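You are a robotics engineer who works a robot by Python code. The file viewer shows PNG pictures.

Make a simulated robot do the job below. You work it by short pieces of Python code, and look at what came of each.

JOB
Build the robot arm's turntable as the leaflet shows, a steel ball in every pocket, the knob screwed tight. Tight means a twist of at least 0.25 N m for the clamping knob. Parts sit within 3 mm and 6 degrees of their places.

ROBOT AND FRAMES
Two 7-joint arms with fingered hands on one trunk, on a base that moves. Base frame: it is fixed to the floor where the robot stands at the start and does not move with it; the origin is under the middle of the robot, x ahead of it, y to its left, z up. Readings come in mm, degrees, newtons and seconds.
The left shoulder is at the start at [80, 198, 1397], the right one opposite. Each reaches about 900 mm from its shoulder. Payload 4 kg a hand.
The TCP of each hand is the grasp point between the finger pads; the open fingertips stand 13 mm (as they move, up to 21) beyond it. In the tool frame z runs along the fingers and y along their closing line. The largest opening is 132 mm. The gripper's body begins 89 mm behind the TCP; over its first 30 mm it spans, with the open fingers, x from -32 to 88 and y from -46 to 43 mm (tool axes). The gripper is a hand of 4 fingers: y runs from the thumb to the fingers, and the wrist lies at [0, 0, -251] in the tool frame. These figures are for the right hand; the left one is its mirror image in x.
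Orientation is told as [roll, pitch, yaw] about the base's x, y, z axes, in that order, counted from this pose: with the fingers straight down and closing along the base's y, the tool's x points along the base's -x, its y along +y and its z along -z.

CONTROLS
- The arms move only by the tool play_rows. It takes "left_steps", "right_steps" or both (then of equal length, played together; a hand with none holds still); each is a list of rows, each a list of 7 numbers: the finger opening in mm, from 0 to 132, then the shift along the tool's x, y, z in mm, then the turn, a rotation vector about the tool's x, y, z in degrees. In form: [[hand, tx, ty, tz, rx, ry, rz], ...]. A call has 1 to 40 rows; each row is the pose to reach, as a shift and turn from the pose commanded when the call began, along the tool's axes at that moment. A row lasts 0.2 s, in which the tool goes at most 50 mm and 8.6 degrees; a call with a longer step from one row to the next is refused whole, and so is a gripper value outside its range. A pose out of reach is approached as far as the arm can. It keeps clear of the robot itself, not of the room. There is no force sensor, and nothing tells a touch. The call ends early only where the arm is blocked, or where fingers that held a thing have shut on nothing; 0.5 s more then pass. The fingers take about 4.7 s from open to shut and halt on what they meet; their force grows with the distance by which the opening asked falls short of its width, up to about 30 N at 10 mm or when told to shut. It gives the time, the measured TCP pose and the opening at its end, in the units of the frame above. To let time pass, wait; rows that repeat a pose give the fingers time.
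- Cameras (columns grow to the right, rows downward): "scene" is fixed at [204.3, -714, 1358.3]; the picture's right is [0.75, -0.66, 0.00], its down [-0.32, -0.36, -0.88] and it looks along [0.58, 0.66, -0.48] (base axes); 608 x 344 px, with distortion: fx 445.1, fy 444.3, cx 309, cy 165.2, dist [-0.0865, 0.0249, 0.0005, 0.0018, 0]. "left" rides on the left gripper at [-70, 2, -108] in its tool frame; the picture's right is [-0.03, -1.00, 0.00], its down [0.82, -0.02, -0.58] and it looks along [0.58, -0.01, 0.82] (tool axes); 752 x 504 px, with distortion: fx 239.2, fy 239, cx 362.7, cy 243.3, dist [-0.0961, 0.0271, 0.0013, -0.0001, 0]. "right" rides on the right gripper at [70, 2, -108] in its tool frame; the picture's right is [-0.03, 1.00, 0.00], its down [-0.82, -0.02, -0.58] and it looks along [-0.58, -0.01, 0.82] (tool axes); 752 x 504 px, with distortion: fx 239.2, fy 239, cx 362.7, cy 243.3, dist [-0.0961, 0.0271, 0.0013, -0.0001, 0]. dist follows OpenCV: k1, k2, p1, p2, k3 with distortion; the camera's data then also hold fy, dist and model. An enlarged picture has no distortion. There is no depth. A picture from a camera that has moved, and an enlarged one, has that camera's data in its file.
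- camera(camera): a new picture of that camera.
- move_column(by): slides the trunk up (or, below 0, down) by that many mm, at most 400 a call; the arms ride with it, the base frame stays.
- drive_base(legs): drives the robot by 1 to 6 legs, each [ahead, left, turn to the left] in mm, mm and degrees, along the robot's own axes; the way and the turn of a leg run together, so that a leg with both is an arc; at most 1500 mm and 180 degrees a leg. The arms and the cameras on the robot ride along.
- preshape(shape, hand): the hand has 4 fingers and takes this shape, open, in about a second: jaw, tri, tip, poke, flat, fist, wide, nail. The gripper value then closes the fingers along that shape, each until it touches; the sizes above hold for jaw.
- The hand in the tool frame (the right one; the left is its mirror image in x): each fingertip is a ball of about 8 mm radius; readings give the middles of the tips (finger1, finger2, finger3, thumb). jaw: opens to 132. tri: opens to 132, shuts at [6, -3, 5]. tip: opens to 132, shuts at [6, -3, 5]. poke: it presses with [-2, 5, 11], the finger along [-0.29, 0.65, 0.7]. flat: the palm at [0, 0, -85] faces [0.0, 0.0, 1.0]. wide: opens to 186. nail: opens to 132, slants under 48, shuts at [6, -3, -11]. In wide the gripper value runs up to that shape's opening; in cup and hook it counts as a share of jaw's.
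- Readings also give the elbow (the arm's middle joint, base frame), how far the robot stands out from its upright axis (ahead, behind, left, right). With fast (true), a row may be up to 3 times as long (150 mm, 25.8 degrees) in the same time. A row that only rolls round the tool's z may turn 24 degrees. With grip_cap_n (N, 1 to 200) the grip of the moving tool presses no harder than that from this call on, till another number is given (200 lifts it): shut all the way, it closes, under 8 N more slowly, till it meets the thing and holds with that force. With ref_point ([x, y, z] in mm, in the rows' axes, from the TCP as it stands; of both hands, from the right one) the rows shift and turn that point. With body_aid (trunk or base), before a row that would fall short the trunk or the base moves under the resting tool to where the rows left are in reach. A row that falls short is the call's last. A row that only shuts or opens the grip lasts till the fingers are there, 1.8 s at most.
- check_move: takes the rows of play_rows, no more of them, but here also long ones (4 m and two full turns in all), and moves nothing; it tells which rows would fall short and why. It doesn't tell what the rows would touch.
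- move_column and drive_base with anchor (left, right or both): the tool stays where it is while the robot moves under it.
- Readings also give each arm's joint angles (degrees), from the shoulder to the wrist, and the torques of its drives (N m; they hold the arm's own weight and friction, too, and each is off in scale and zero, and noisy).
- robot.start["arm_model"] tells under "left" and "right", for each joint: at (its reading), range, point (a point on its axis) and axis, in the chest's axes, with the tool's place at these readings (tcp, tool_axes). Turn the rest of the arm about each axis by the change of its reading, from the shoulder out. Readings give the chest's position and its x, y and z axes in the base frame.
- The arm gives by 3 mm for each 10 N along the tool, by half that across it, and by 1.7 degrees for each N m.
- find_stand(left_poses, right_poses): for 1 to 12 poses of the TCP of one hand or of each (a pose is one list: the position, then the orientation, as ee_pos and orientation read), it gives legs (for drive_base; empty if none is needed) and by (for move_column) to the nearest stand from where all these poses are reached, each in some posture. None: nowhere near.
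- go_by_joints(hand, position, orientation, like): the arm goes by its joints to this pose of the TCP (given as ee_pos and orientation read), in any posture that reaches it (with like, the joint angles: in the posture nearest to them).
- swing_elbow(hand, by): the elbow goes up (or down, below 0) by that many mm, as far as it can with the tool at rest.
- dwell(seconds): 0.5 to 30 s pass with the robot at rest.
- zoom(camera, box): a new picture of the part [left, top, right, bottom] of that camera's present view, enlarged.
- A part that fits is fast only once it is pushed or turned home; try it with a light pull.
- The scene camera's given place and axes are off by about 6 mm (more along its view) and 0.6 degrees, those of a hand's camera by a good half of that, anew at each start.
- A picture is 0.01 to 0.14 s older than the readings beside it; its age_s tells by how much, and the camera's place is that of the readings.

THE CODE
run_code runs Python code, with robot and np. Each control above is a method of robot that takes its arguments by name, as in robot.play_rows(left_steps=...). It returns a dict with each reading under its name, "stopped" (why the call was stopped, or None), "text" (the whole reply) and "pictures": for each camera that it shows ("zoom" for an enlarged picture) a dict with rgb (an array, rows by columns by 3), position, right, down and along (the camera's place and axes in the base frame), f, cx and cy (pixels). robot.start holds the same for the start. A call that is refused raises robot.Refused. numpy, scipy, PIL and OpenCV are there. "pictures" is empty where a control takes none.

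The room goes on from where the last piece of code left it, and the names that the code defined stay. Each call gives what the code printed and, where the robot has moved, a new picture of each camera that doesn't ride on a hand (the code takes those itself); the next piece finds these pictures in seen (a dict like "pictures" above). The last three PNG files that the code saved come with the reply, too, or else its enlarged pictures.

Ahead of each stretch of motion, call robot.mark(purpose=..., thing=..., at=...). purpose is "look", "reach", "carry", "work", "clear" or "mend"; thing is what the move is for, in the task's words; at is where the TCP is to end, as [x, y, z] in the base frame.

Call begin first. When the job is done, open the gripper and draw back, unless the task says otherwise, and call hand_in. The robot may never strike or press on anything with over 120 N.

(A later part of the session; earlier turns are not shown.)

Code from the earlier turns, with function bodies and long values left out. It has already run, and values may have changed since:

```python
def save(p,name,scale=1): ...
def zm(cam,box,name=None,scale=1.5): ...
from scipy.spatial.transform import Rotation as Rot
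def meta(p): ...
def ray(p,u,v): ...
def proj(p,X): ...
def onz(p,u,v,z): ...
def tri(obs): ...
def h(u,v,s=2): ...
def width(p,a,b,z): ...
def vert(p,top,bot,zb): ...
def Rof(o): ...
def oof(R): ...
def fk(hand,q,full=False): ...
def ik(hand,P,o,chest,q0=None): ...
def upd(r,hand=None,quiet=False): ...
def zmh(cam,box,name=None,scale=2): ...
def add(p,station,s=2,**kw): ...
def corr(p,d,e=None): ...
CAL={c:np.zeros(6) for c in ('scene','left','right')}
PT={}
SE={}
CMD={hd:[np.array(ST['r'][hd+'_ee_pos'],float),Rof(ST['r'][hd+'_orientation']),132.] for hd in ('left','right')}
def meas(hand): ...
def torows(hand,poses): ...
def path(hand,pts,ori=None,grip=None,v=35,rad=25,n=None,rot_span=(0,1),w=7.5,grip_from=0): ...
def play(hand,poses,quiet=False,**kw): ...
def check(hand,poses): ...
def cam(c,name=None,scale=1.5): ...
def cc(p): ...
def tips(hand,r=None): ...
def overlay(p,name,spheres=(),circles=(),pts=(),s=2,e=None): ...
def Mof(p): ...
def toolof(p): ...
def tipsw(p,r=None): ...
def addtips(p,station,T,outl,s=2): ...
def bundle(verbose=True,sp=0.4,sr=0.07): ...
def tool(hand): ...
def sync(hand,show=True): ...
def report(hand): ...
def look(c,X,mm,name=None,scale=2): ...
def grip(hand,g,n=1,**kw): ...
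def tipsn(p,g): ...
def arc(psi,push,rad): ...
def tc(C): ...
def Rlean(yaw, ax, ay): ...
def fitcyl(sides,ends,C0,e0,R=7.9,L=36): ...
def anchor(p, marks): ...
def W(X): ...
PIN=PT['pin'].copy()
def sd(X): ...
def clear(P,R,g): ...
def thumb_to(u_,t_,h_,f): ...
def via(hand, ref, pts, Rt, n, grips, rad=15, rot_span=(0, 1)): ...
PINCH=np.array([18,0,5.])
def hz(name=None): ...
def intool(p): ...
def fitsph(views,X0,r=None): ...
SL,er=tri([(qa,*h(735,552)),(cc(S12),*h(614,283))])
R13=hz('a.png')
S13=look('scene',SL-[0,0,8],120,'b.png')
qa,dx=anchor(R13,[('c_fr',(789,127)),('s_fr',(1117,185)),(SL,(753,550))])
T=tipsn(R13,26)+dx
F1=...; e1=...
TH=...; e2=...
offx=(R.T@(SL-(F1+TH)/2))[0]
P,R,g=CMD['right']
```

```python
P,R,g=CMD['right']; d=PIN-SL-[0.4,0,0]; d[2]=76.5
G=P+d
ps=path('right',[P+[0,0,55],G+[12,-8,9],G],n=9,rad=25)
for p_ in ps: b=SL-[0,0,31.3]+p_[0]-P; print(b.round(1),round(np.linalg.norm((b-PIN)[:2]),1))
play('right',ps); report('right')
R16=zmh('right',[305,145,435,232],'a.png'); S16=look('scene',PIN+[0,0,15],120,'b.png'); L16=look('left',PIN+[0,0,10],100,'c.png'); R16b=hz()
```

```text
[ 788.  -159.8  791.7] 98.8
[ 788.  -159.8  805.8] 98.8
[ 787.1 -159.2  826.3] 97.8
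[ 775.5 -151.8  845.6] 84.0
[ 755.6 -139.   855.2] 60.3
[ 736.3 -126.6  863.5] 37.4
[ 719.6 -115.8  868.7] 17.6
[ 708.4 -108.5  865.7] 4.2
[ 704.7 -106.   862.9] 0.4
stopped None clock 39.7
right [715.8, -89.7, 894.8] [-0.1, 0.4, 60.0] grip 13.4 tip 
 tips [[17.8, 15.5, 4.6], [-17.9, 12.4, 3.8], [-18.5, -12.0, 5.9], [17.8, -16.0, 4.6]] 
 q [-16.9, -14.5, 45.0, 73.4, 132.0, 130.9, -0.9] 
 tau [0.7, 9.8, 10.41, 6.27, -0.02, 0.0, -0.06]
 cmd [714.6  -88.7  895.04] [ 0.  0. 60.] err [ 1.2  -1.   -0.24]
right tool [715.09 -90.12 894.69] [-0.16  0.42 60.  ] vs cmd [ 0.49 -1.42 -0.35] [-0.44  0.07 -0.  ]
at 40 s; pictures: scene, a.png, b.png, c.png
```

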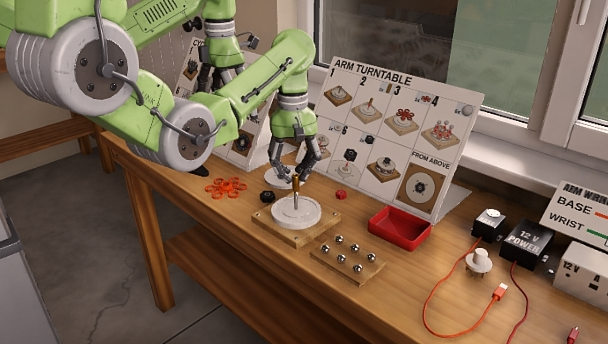

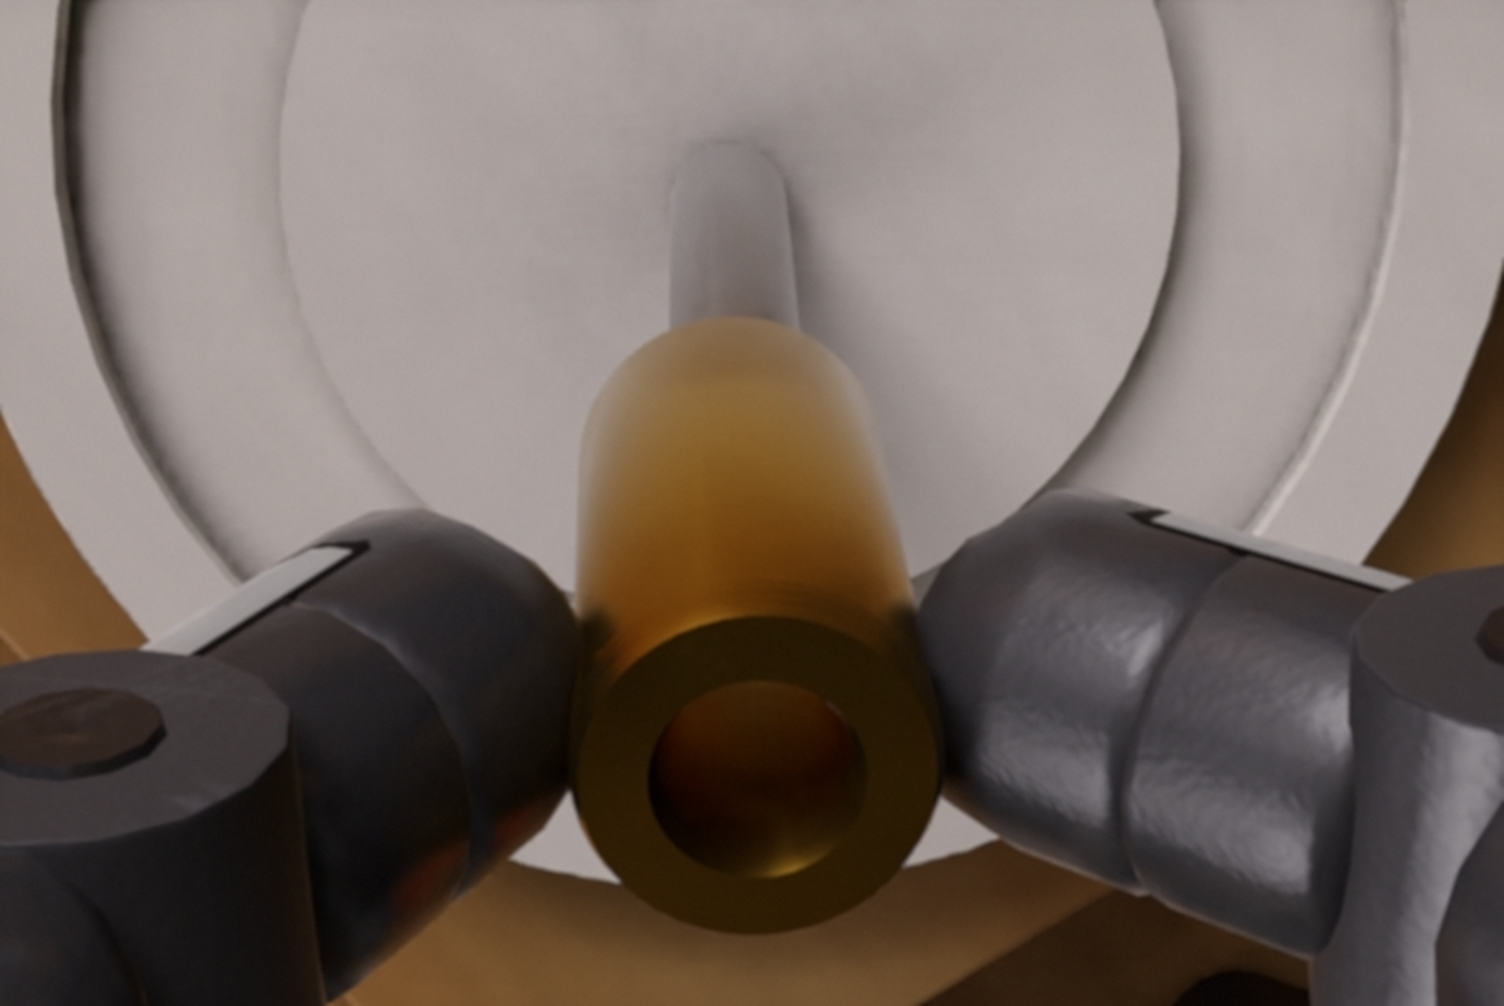

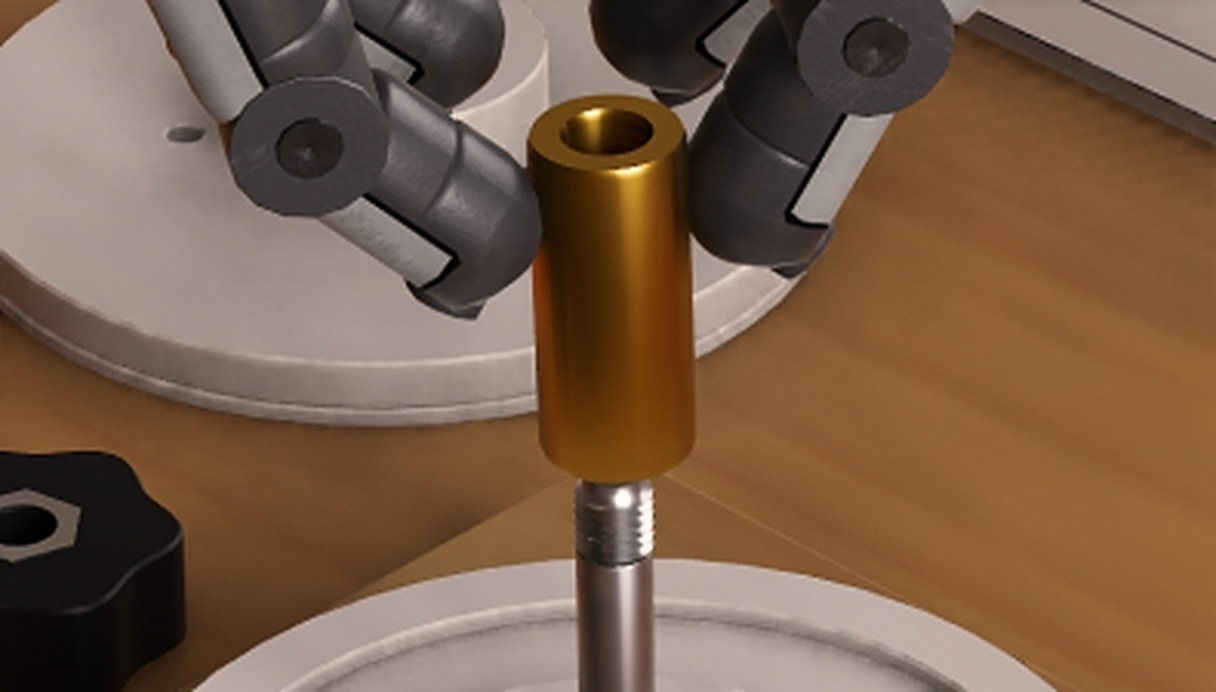

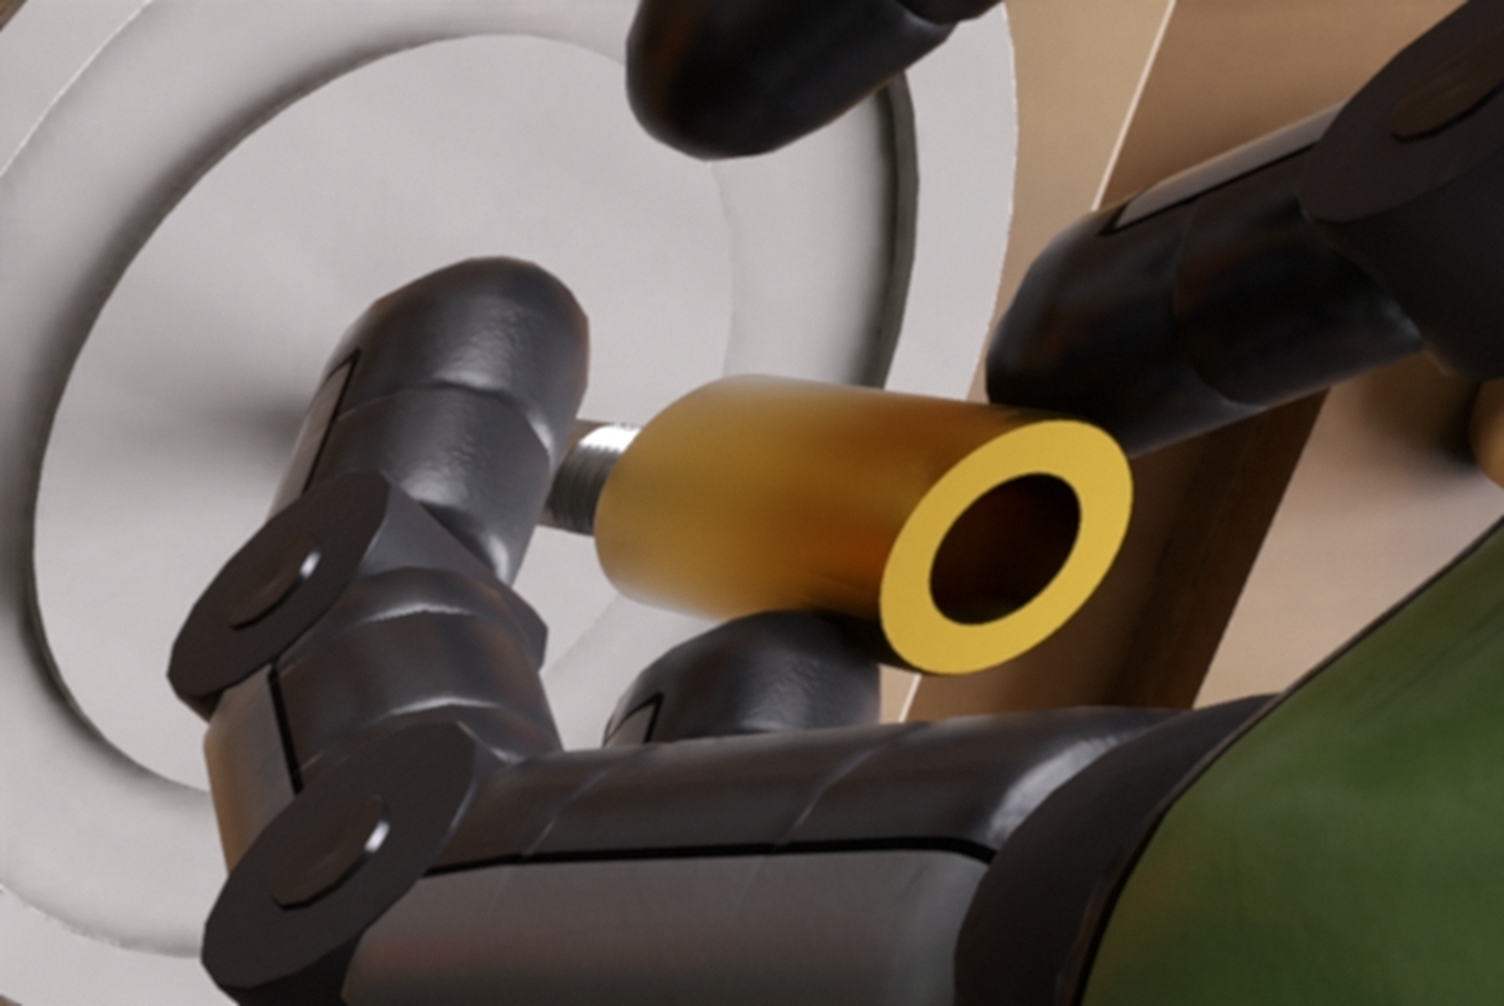

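```python
P,R,g=CMD['right']
play('right',[(P+[0,0,-z],R,g) for z in (2,5,8.5,13)]); report('right')
R17=hz('a.png'); S17=look('scene',PIN+[0,0,5],120,'b.png')
```

```text
stopped None clock 40.8
right [716.1, -90.5, 880.4] [0.0, 0.4, 60.0] grip 13.4 tip 
 tips [[17.8, 15.5, 4.6], [-17.9, 12.4, 3.8], [-18.5, -12.0, 5.9], [17.8, -16.0, 4.6]] 
 q [-16.9, -13.6, 42.7, 72.9, 133.9, 128.2, 0.9] 
 tau [0.68, 9.83, 10.44, 6.71, -0.01, -0.08, -0.01]
 cmd [714.6  -88.7  882.04] [ 0.  0. 60.] err [ 1.5  -1.8  -1.64]
right tool [713.81 -89.87 880.88] [ 0.04  0.43 59.95] vs cmd [-0.79 -1.17 -1.16] [-0.35  0.25 -0.05]
at 41 s; pictures: scene, a.png, b.png
```

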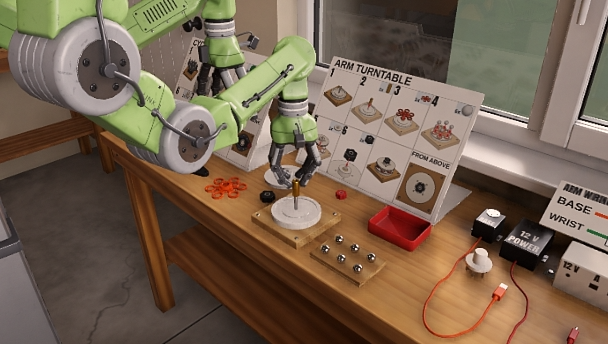

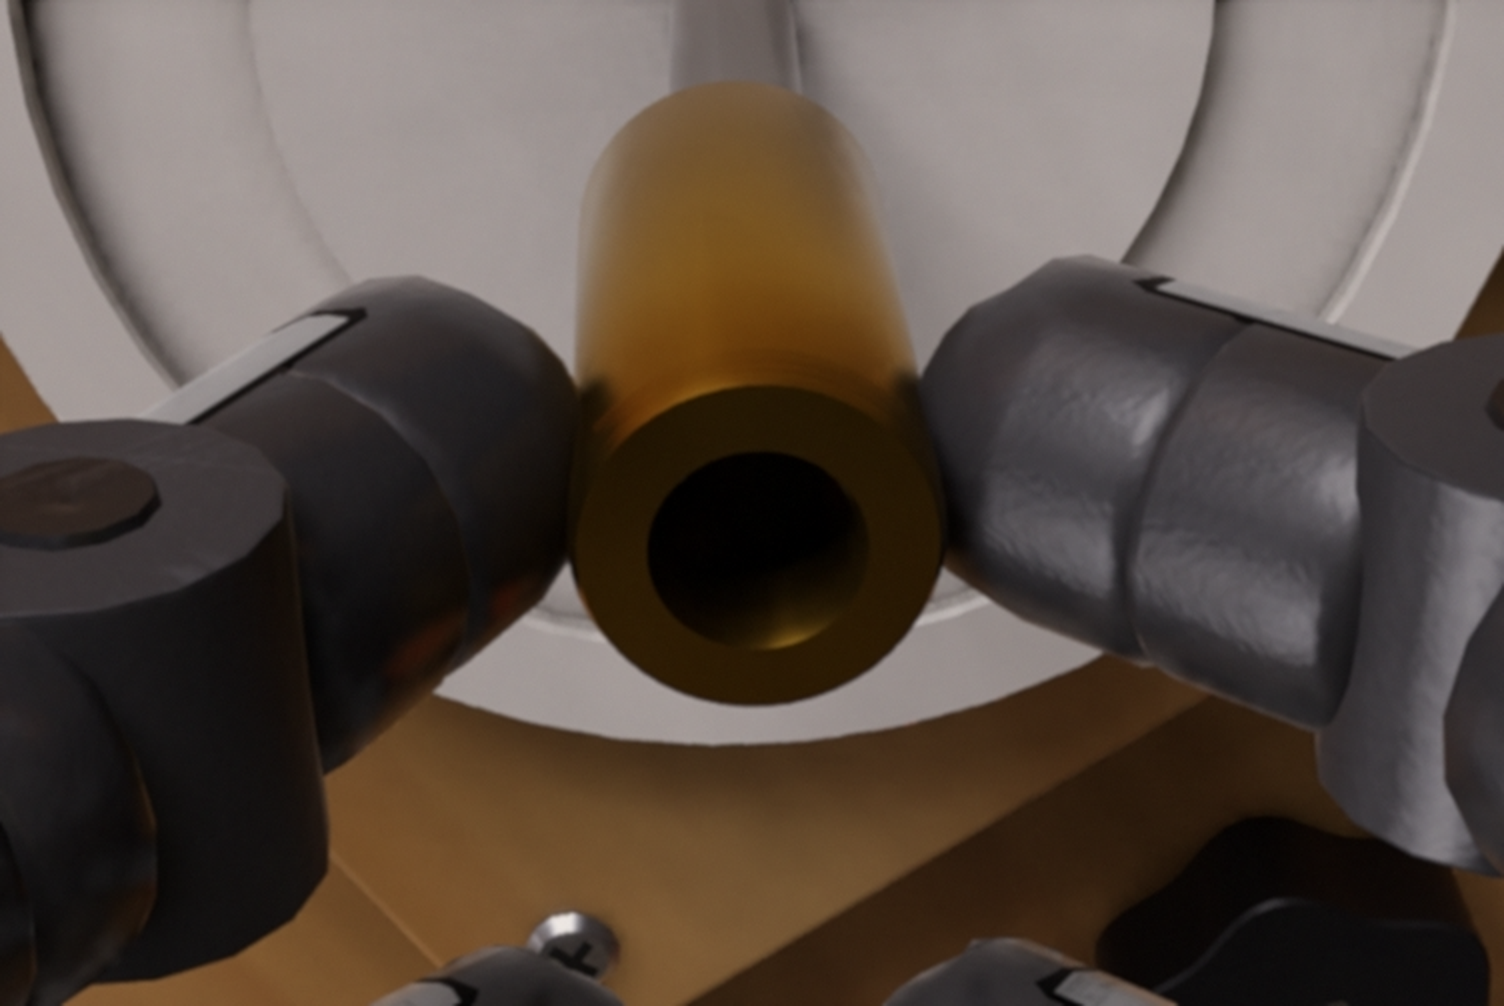

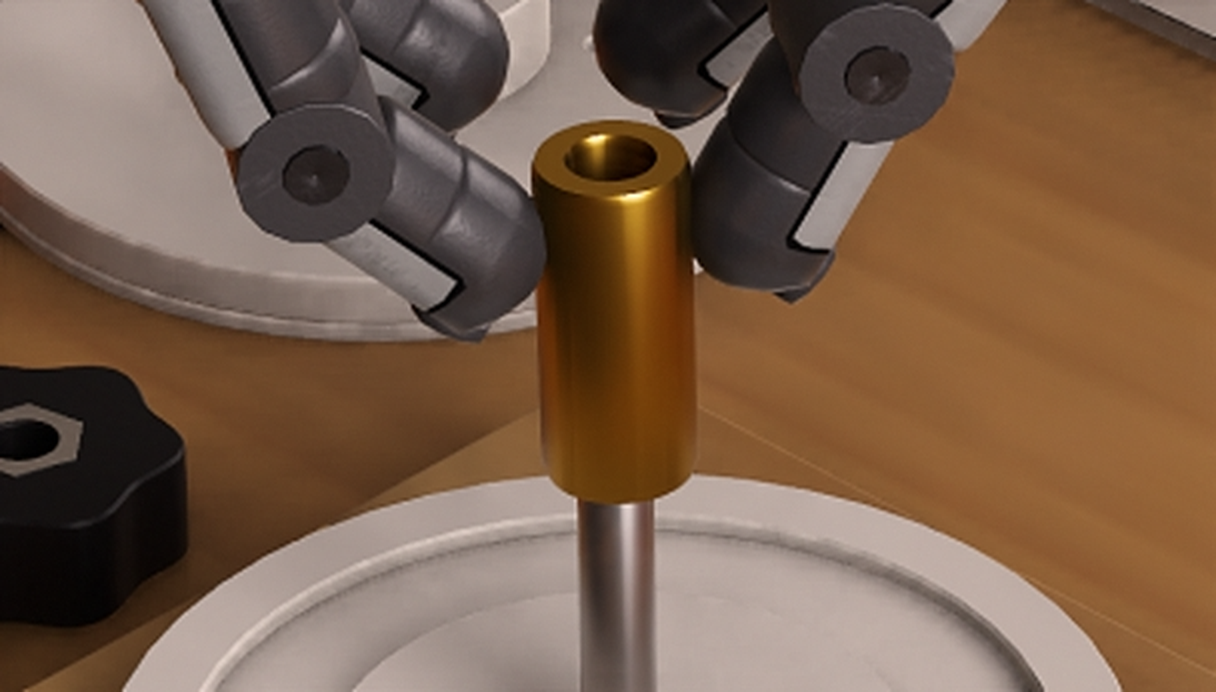

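```python
P,R,g=CMD['right']
ps=path('right',[P+[0,0,-35.6]],n=5); ps+=[(ps[-1][0],R,28)]
play('right',ps); report('right')
R18=hz('a.png'); S18=look('scene',PIN+[0,0,-20],130,'b.png')
```

```text
stopped None clock 42.9
right [714.1, -88.6, 843.6] [0.0, 0.4, 60.0] grip 27.4 tip 
 tips [[17.3, 22.5, 4.9], [-17.9, 20.1, 5.2], [-17.8, -20.4, 5.5], [18.0, -22.1, 4.6]] 
 q [-17.0, -11.2, 36.7, 71.4, 138.8, 119.9, 6.0] 
 tau [0.52, 9.43, 9.96, 6.28, -0.09, -0.01, -0.05]
 cmd [714.6  -88.7  846.44] [ 0.  0. 60.] err [-0.5   0.1  -2.84]
right tool [713.65 -88.48 844.33] [-0.    0.47 59.94] vs cmd [-0.95  0.22 -2.11] [-0.41  0.23 -0.06]
at 43 s; pictures: scene, a.png, b.png
```

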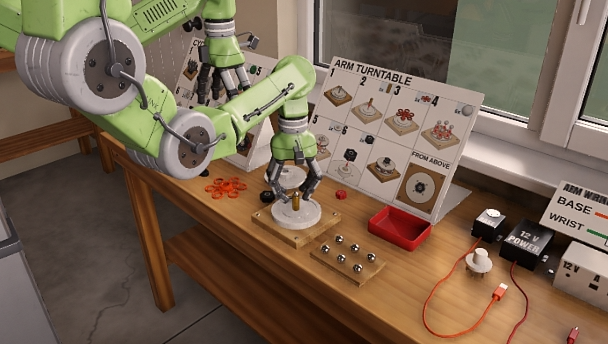

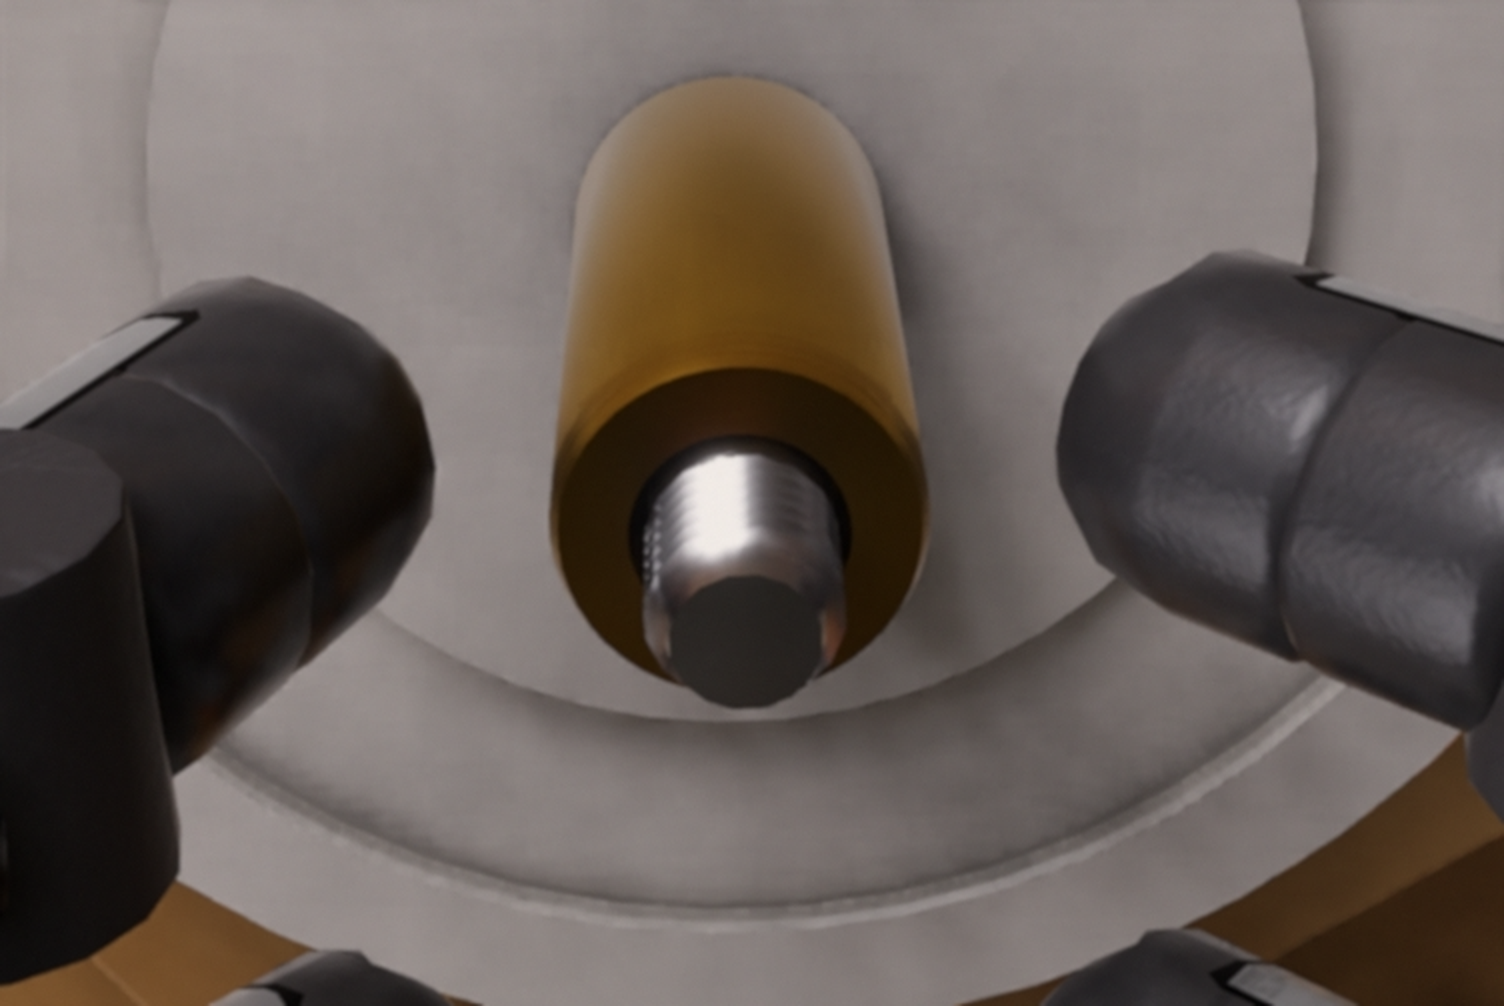

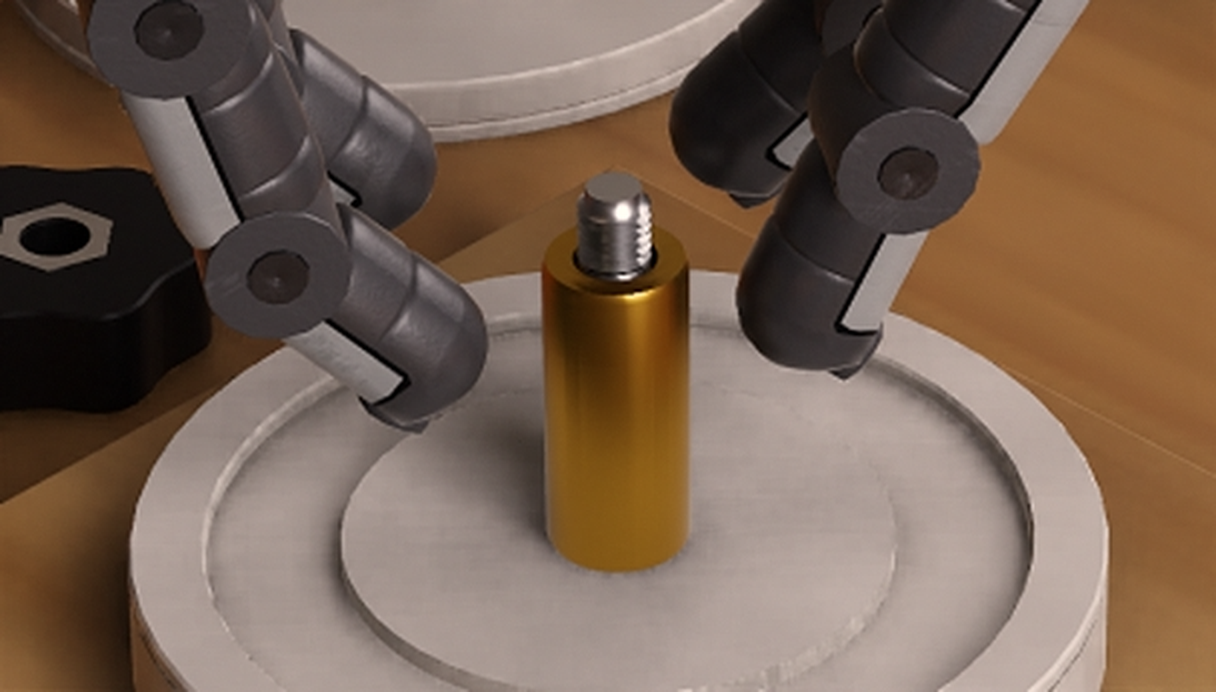

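```python
def play2(lp,rp,**kw):
    r=robot.play_rows(left_steps=torows('left',lp),right_steps=torows('right',rp),**kw); CMD['left']=list(lp[-1]); CMD['right']=list(rp[-1]); upd(r)
    if r['stopped']: print(r['text'])
    return r
def evenrot(hand,ps,Rt,ref,i0,i1):
    # spread the turn evenly over rows i0..i1, keeping the path of ref
    _,Rc,_=CMD[hand]; ref=np.array(ref,float); rv=Rot.from_matrix(Rc.T@Rt).as_rotvec(); w=np.zeros(len(ps)); w[i0:i1+1]=1; w[i0]=w[i1]=0.5; cu=np.cumsum(w)/w.sum()
    out=[]
    for (P,R,g),u in zip(ps,cu):
        Rn_=Rc@Rot.from_rotvec(rv*u).as_matrix(); out.append((P+R@ref-Rn_@ref,Rn_,g))
    return out
def steps(hand,ps):
    rows=np.array(torows(hand,ps)); return np.linalg.norm(np.diff(np.r_[np.zeros((1,3)),rows[:,1:4]],axis=0),axis=1).max(),np.linalg.norm(np.diff(np.r_[np.zeros((1,3)),rows[:,4:]],axis=0),axis=1).max()
sync('left'); CMD['left'][0]=(CMD['left'][0]+meas('left')[0])/2
P,R,g=CMD['right']; X0=P+R@PINCH
Rt=Rof([0,0,-60]); Xw=PT['bfr']+[0,0,45]
rp=via('right',PINCH,[X0+[0,0,50],Xw+[0,0,35],Xw],Rt,20,26,rad=25); rp=evenrot('right',rp,Rt,PINCH,4,19)
gs=np.array([PT['g%d'%i] for i in range(6)]); CG=PT['cage'].copy(); print(CG,gs.mean(0))
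ang=np.degrees(np.angle(np.mean(np.exp(6j*np.arctan2(gs[:,1]-gs[:,1].mean(),gs[:,0]-gs[:,0].mean())))))/6; print('spoke',ang)
GL=CG+[0,0,40]
lp=path('left',[GL+[0,0,60],GL],ori=[0,0,ang],grip=21,n=20)
print(steps('right',rp),steps('left',lp))
print(robot.check_move(left_steps=torows('left',lp),right_steps=torows('right',rp))['text'])
for P_,R_,g_ in rp[:7]: print((P_+R_@PINCH).round(1),oof(R_)[2].round(0))
```

```text
left tool [ 654.16   61.47 1014.39] [ 0.06  0.07 -0.05] vs cmd [-2.24  0.67 -0.21] [ 0.06 -0.13  0.05]
[662.24 110.8  794.8 ] [662.34 110.98 786.34]
spoke 25.227949505250734
(np.float64(23.006118186198545), np.float64(8.000000000000043)) (np.float64(14.175377314171039), np.float64(1.8894670910721736))
every row is in reach
left fingertips at the last pose, as now bent (base frame): [[647.0, 185.0, 831.0], [614.0, 170.0, 831.0], [677.0, 36.0, 831.0], [710.0, 52.0, 831.0]]
right fingertips at the last pose, as now bent (base frame): [[739.0, -301.0, 845.0], [756.0, -332.0, 845.0], [719.0, -353.0, 846.0], [701.0, -322.0, 845.0]]
[ 705.6 -104.3  843.4] 60.0
[ 705.6 -104.3  849.1] 60.0
[ 705.6 -104.3  858.1] 60.0
[ 705.6 -104.4  870. ] 60.0
[ 705.9 -109.1  883.3] 56.0
[ 706.8 -123.5  890. ] 48.0
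[ 708.  -141.5  889.5] 40.0
at 43 s; pictures: scene
```

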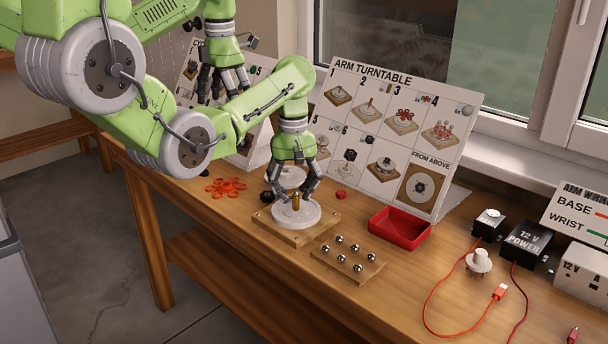

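```python
rp=[(a,b,25) for a,b,_ in rp]
robot.mark(purpose='reach',thing='ball cage',at=list(CG+[0,0,5]))
play2(lp,rp); L20=report('left'); report('right')
L20a=zmh('left',[235,120,485,288],'a.png'); S20=look('scene',CG+[0,0,20],190,'b.png'); save(L20,'c.png',1.5)
```

```text
stopped None clock 48.0
left [661.8, 110.5, 834.9] [0.2, 0.2, 25.3] grip 20.7 jaw 
 tips [[-17.9, 17.8, 5.9], [17.9, 17.3, 4.4], [17.7, -17.8, 4.9], [-18.1, -18.2, 5.1]] 
 q [-15.6, -25.1, 42.5, 77.5, 140.9, 116.6, -88.1] 
 tau [0.54, 5.09, 6.04, 8.41, -0.08, -0.03, 0.08]
right [728.4, -327.6, 849.5] [-0.3, -0.1, -60.1] grip 23.4 tip 
 tips [[17.6, 19.7, 4.4], [-18.1, 20.1, 5.1], [-18.4, -20.0, 5.1], [17.9, -19.6, 6.1]] 
 q [18.8, -1.7, 23.4, 77.8, 136.8, 123.6, 88.1] 
 tau [0.56, 10.99, 9.42, 6.1, -0.06, 0.04, -0.06]
left tool [660.48 111.77 835.17] [ 0.19  0.14 25.31] vs cmd [-1.76  0.97  0.36] [0.11 0.21 0.08]
right tool [ 726.36 -328.69  852.14] [ -0.28  -0.1  -60.22] vs cmd [-1.46 -2.64  1.53] [-0.23  0.19 -0.22]
at 48 s; pictures: scene, a.png, b.png, c.png
```

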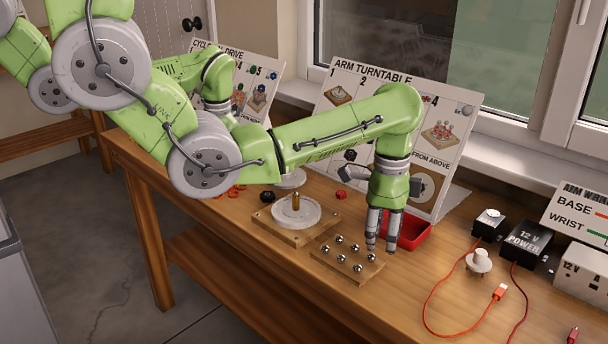

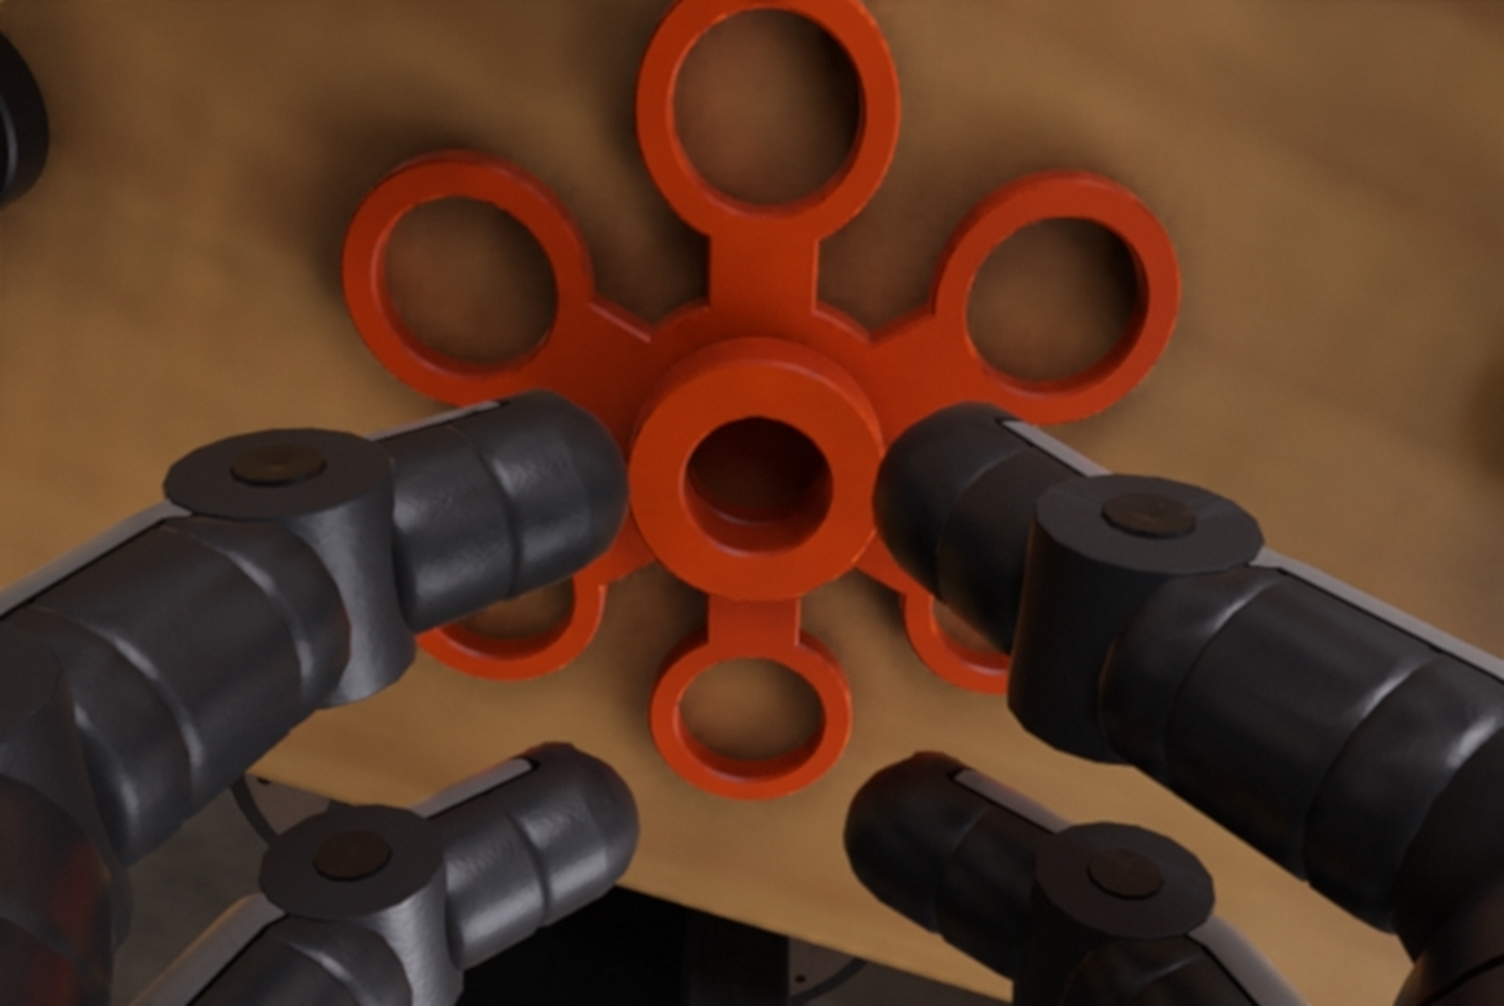

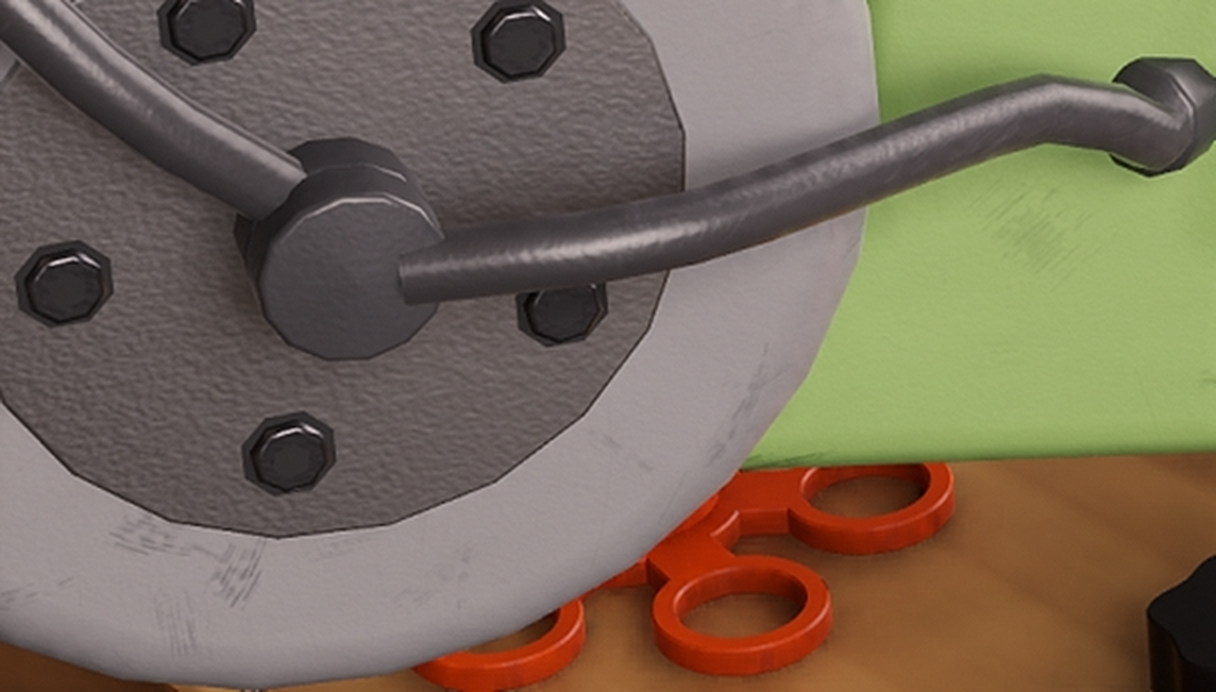

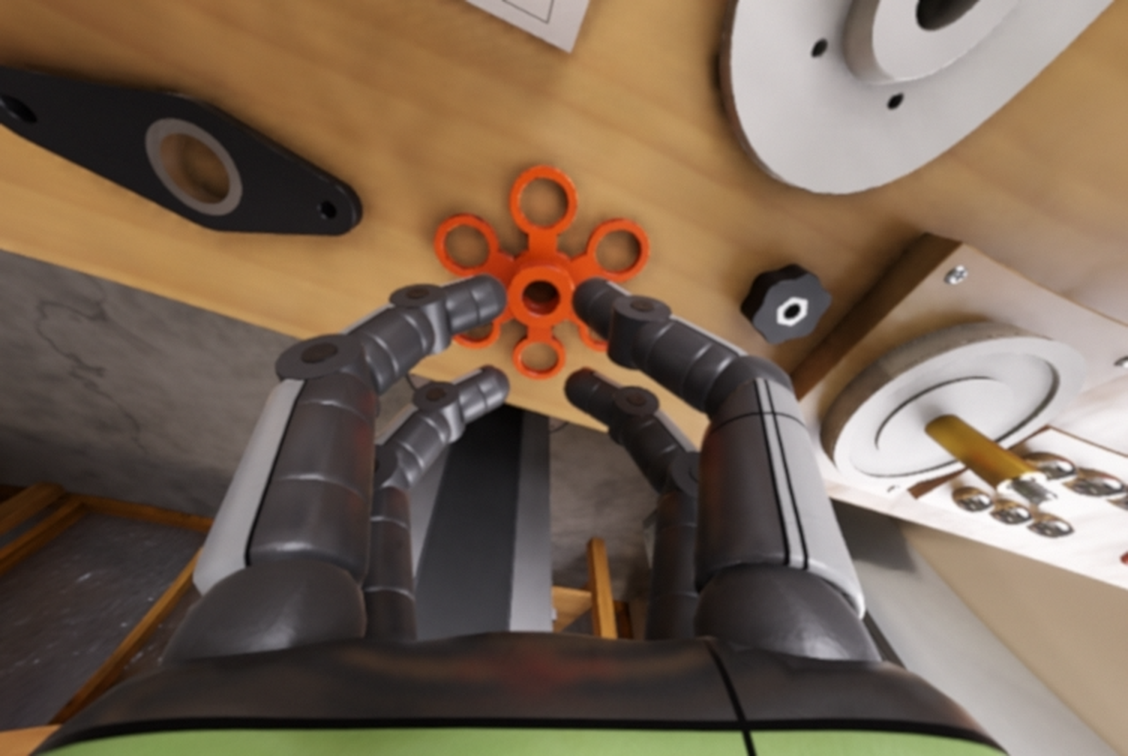

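```python
L20b=zmh('left',[480,0,740,240],'a.png'); L20c=zmh('left',[285,175,440,279],'b.png')
```

```text
at 48 s; pictures: a.png, b.png
```

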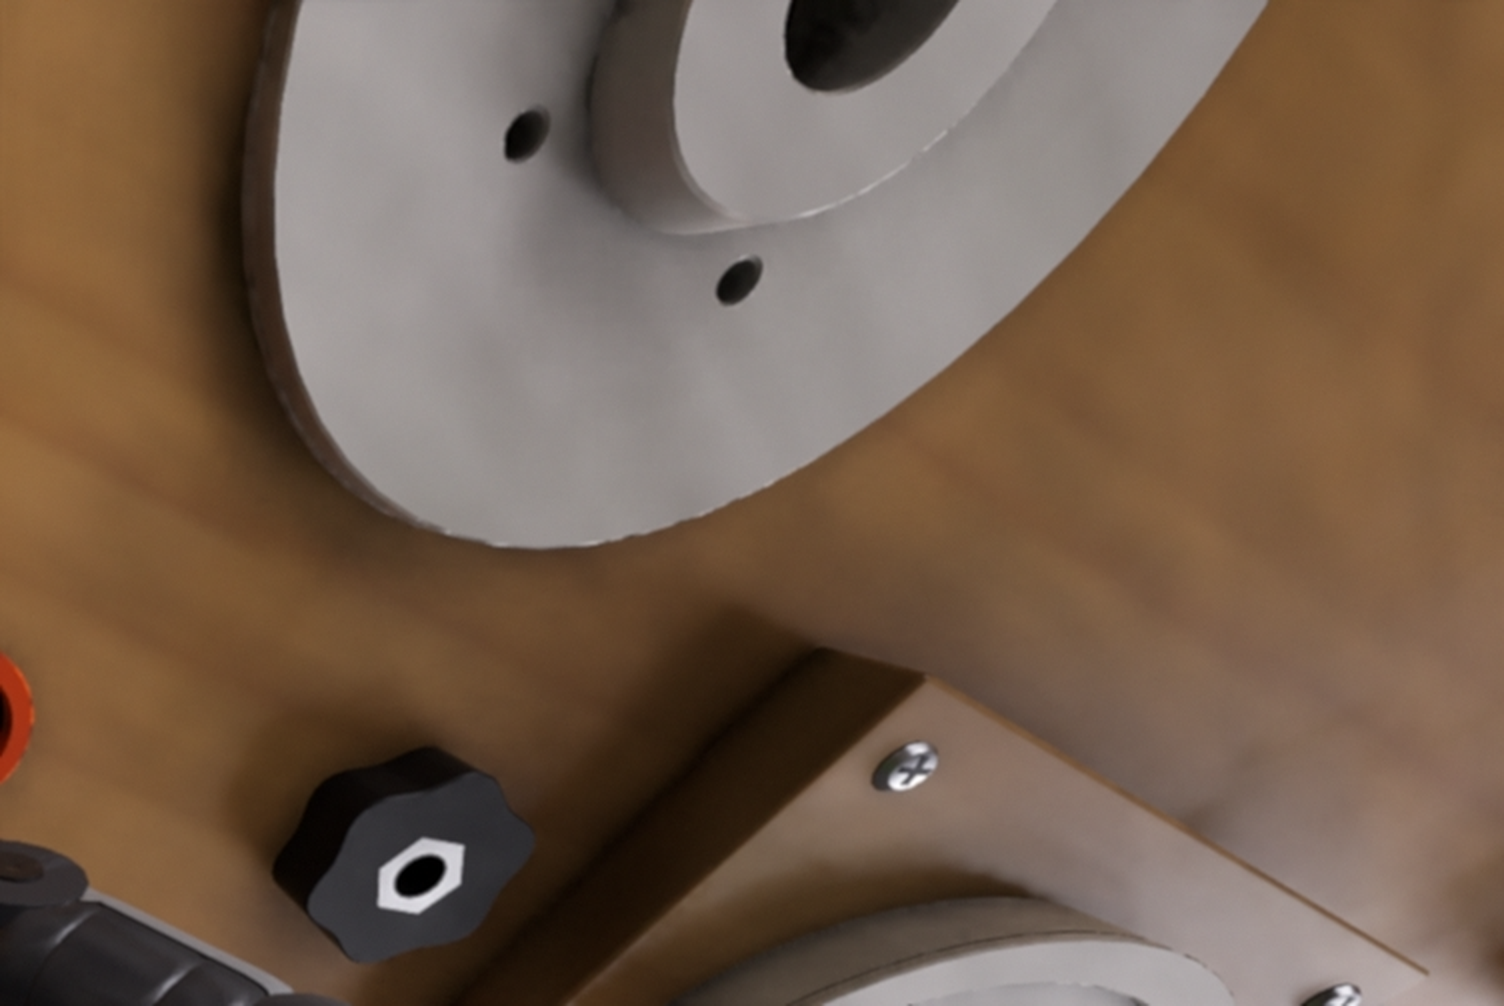

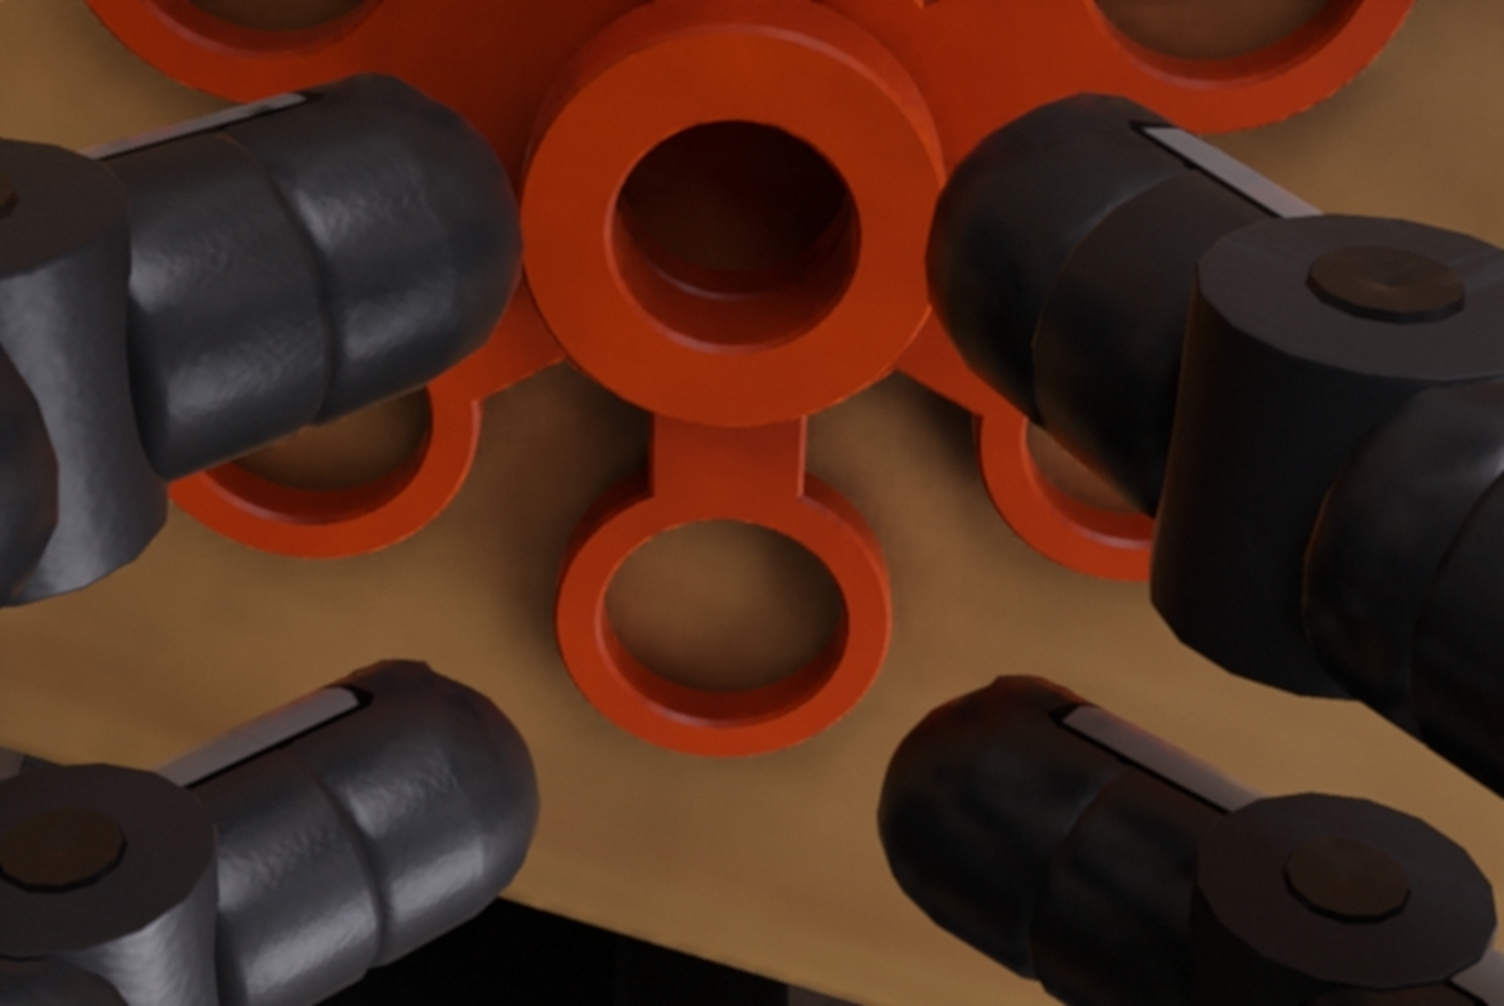

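```python
add(L20a,'L20',g1=(768,116),g0=(466,288),g2=(1058,308),g4=(751,712),cage=(758,487))
add(L20b,'L20',ph0=(527,135),ph1=(739,281),knob=(421,876),s_fl=(913,768),c_fl=(926,675),c_fr=(1430,974))
T20=tipsn(L20c,20)
addtips(L20c,'L20',T20,{0:[(521,238),(510,185),(480,135),(440,100),(510,290),(478,342)],3:[(927,255),(938,200),(968,152),(1010,118),(935,310),(965,360)],1:[(539,800),(530,755),(500,710),(460,680),(528,845),(500,888)],2:[(878,812),(888,768),(918,722),(960,695),(888,858),(918,900)]})
PT0={k:v.copy() for k,v in PT.items()}; CAL0={k:v.copy() for k,v in CAL.items()}
bundle(sp=0.7)
P,R=toolof(L20c); P=P+SE['L20'][:3]; print('tool',P,'hub in tool',R.T@(PT['cage']-P))
```

```text
tip right R2 0 [ 0.11  0.05 -0.15 -0.13  0.17 -0.01]
  tip right R2 3 [ 0.1   0.14  0.14  0.01 -0.18 -0.34]
  tip right R2 1 [ 0.1   0.02 -0.07 -0.22  0.02 -0.39]
  tip right R2 2 [ 0.15  0.13 -0.06 -0.24  0.06 -0.22]
  tip scene R2 0 [-0.16  0.04  0.07  0.09 -0.01 -0.09]
  tip scene R2 1 [ 0.    0.24  0.13 -0.02 -0.09]
  tip scene R2 3 [ 0.04  0.15 -0.14 -0.24]
  tip left L20 0 [ 0.07  0.   -0.04  0.01 -0.06 -0.1 ]
  tip left L20 3 [-0.04 -0.02 -0.01  0.02 -0.02 -0.06]
  tip left L20 1 [ 0.11 -0.   -0.14 -0.06 -0.02 -0.06]
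  tip left L20 2 [ 0.14 -0.01 -0.07 -0.17  0.04 -0.17]
scene [-1.82  0.45 -7.01 -0.22  0.2  -0.  ]
left [ 2.36 -1.56  3.76 -0.01  0.04 -0.19]
right [-3.56 -3.15  2.72  0.03 -0.33  0.05]
L1 [ 0.23  0.12  0.4  -0.01 -0.03  0.  ]
L20 [-0.37 -0.74  0.11 -0.01  0.05  0.01]
R0 [-0.9  -0.28 -0.07  0.08 -0.04  0.09]
R1 [ 0.37  0.63 -0.42  0.01 -0.    0.06]
R2 [ 0.41 -0.91 -0.57  0.01 -0.01 -0.06]
R3 [-0.34  0.32 -0.17  0.01  0.01  0.  ]
R5 [-0.53  0.09  0.15 -0.    0.03 -0.06]
R8 [ 0.41  0.4   0.45  0.01 -0.01  0.03]
bfl [ 712.04 -230.57  799.93]
bfm [ 715.52 -270.41  799.95]
bfr [ 719.02 -310.22  799.91]
bnl [ 670.3  -234.24  799.91]
bnm [ 673.79 -274.11  799.93]
bnr [ 677.25 -313.92  799.96]
c_fl [768.52 -30.47 798.21]
c_fr [ 780.44 -168.52  798.66]
c_nl [630.09 -42.77 798.54]
c_nr [ 642.4  -180.92  798.68]
cage [662.37 111.26 794.05]
cb_nr [ 642.06 -180.66  781.72]
g0 [665.65 149.45 785.92]
g1 [696.79 127.59 785.96]
g2 [693.79  89.42 785.58]
g3 [659.17  73.13 785.75]
g4 [628.28  95.22 785.19]
g5 [630.95 133.47 785.37]
knob [711.03   6.08 795.4 ]
ph0 [784.    70.06 790.08]
ph1 [787.18  34.14 790.  ]
pin [ 705.24 -105.62  858.06]
red [ 848.46 -101.51  793.23]
rk_fl [ 730.75 -206.99  793.11]
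rk_fr [ 741.69 -329.97  792.95]
rk_nl [ 647.94 -214.46  792.79]
rk_nr [ 658.76 -337.21  792.81]
s_fl [759.09 -41.58 800.47]
s_fr [ 769.32 -159.07  800.54]
s_nl [641.56 -51.88 800.5 ]
s_nr [ 651.94 -169.53  800.45]
slv [ 744.98 -401.29  817.31]
('L20', 0) [ 0.13  0.63 -0.13]
('L20', 1) [-0.69  0.25  0.39]
('L20', 2) [-0.24 -0.69  0.37]
('L20', 3) [ 0.61 -0.49 -0.08]
('R2', 0) [ 0.06 -0.23 -0.63]
('R2', 1) [ 0.56 -0.34 -0.42]
('R2', 2) [0.42 0.27 0.21]
('R2', 3) [-1.33  0.18  0.56]
tool [660.11 111.03 835.28] hub in tool [-2.25 -0.89 41.23]
at 48 s; pictures: none, as the robot has not moved
```

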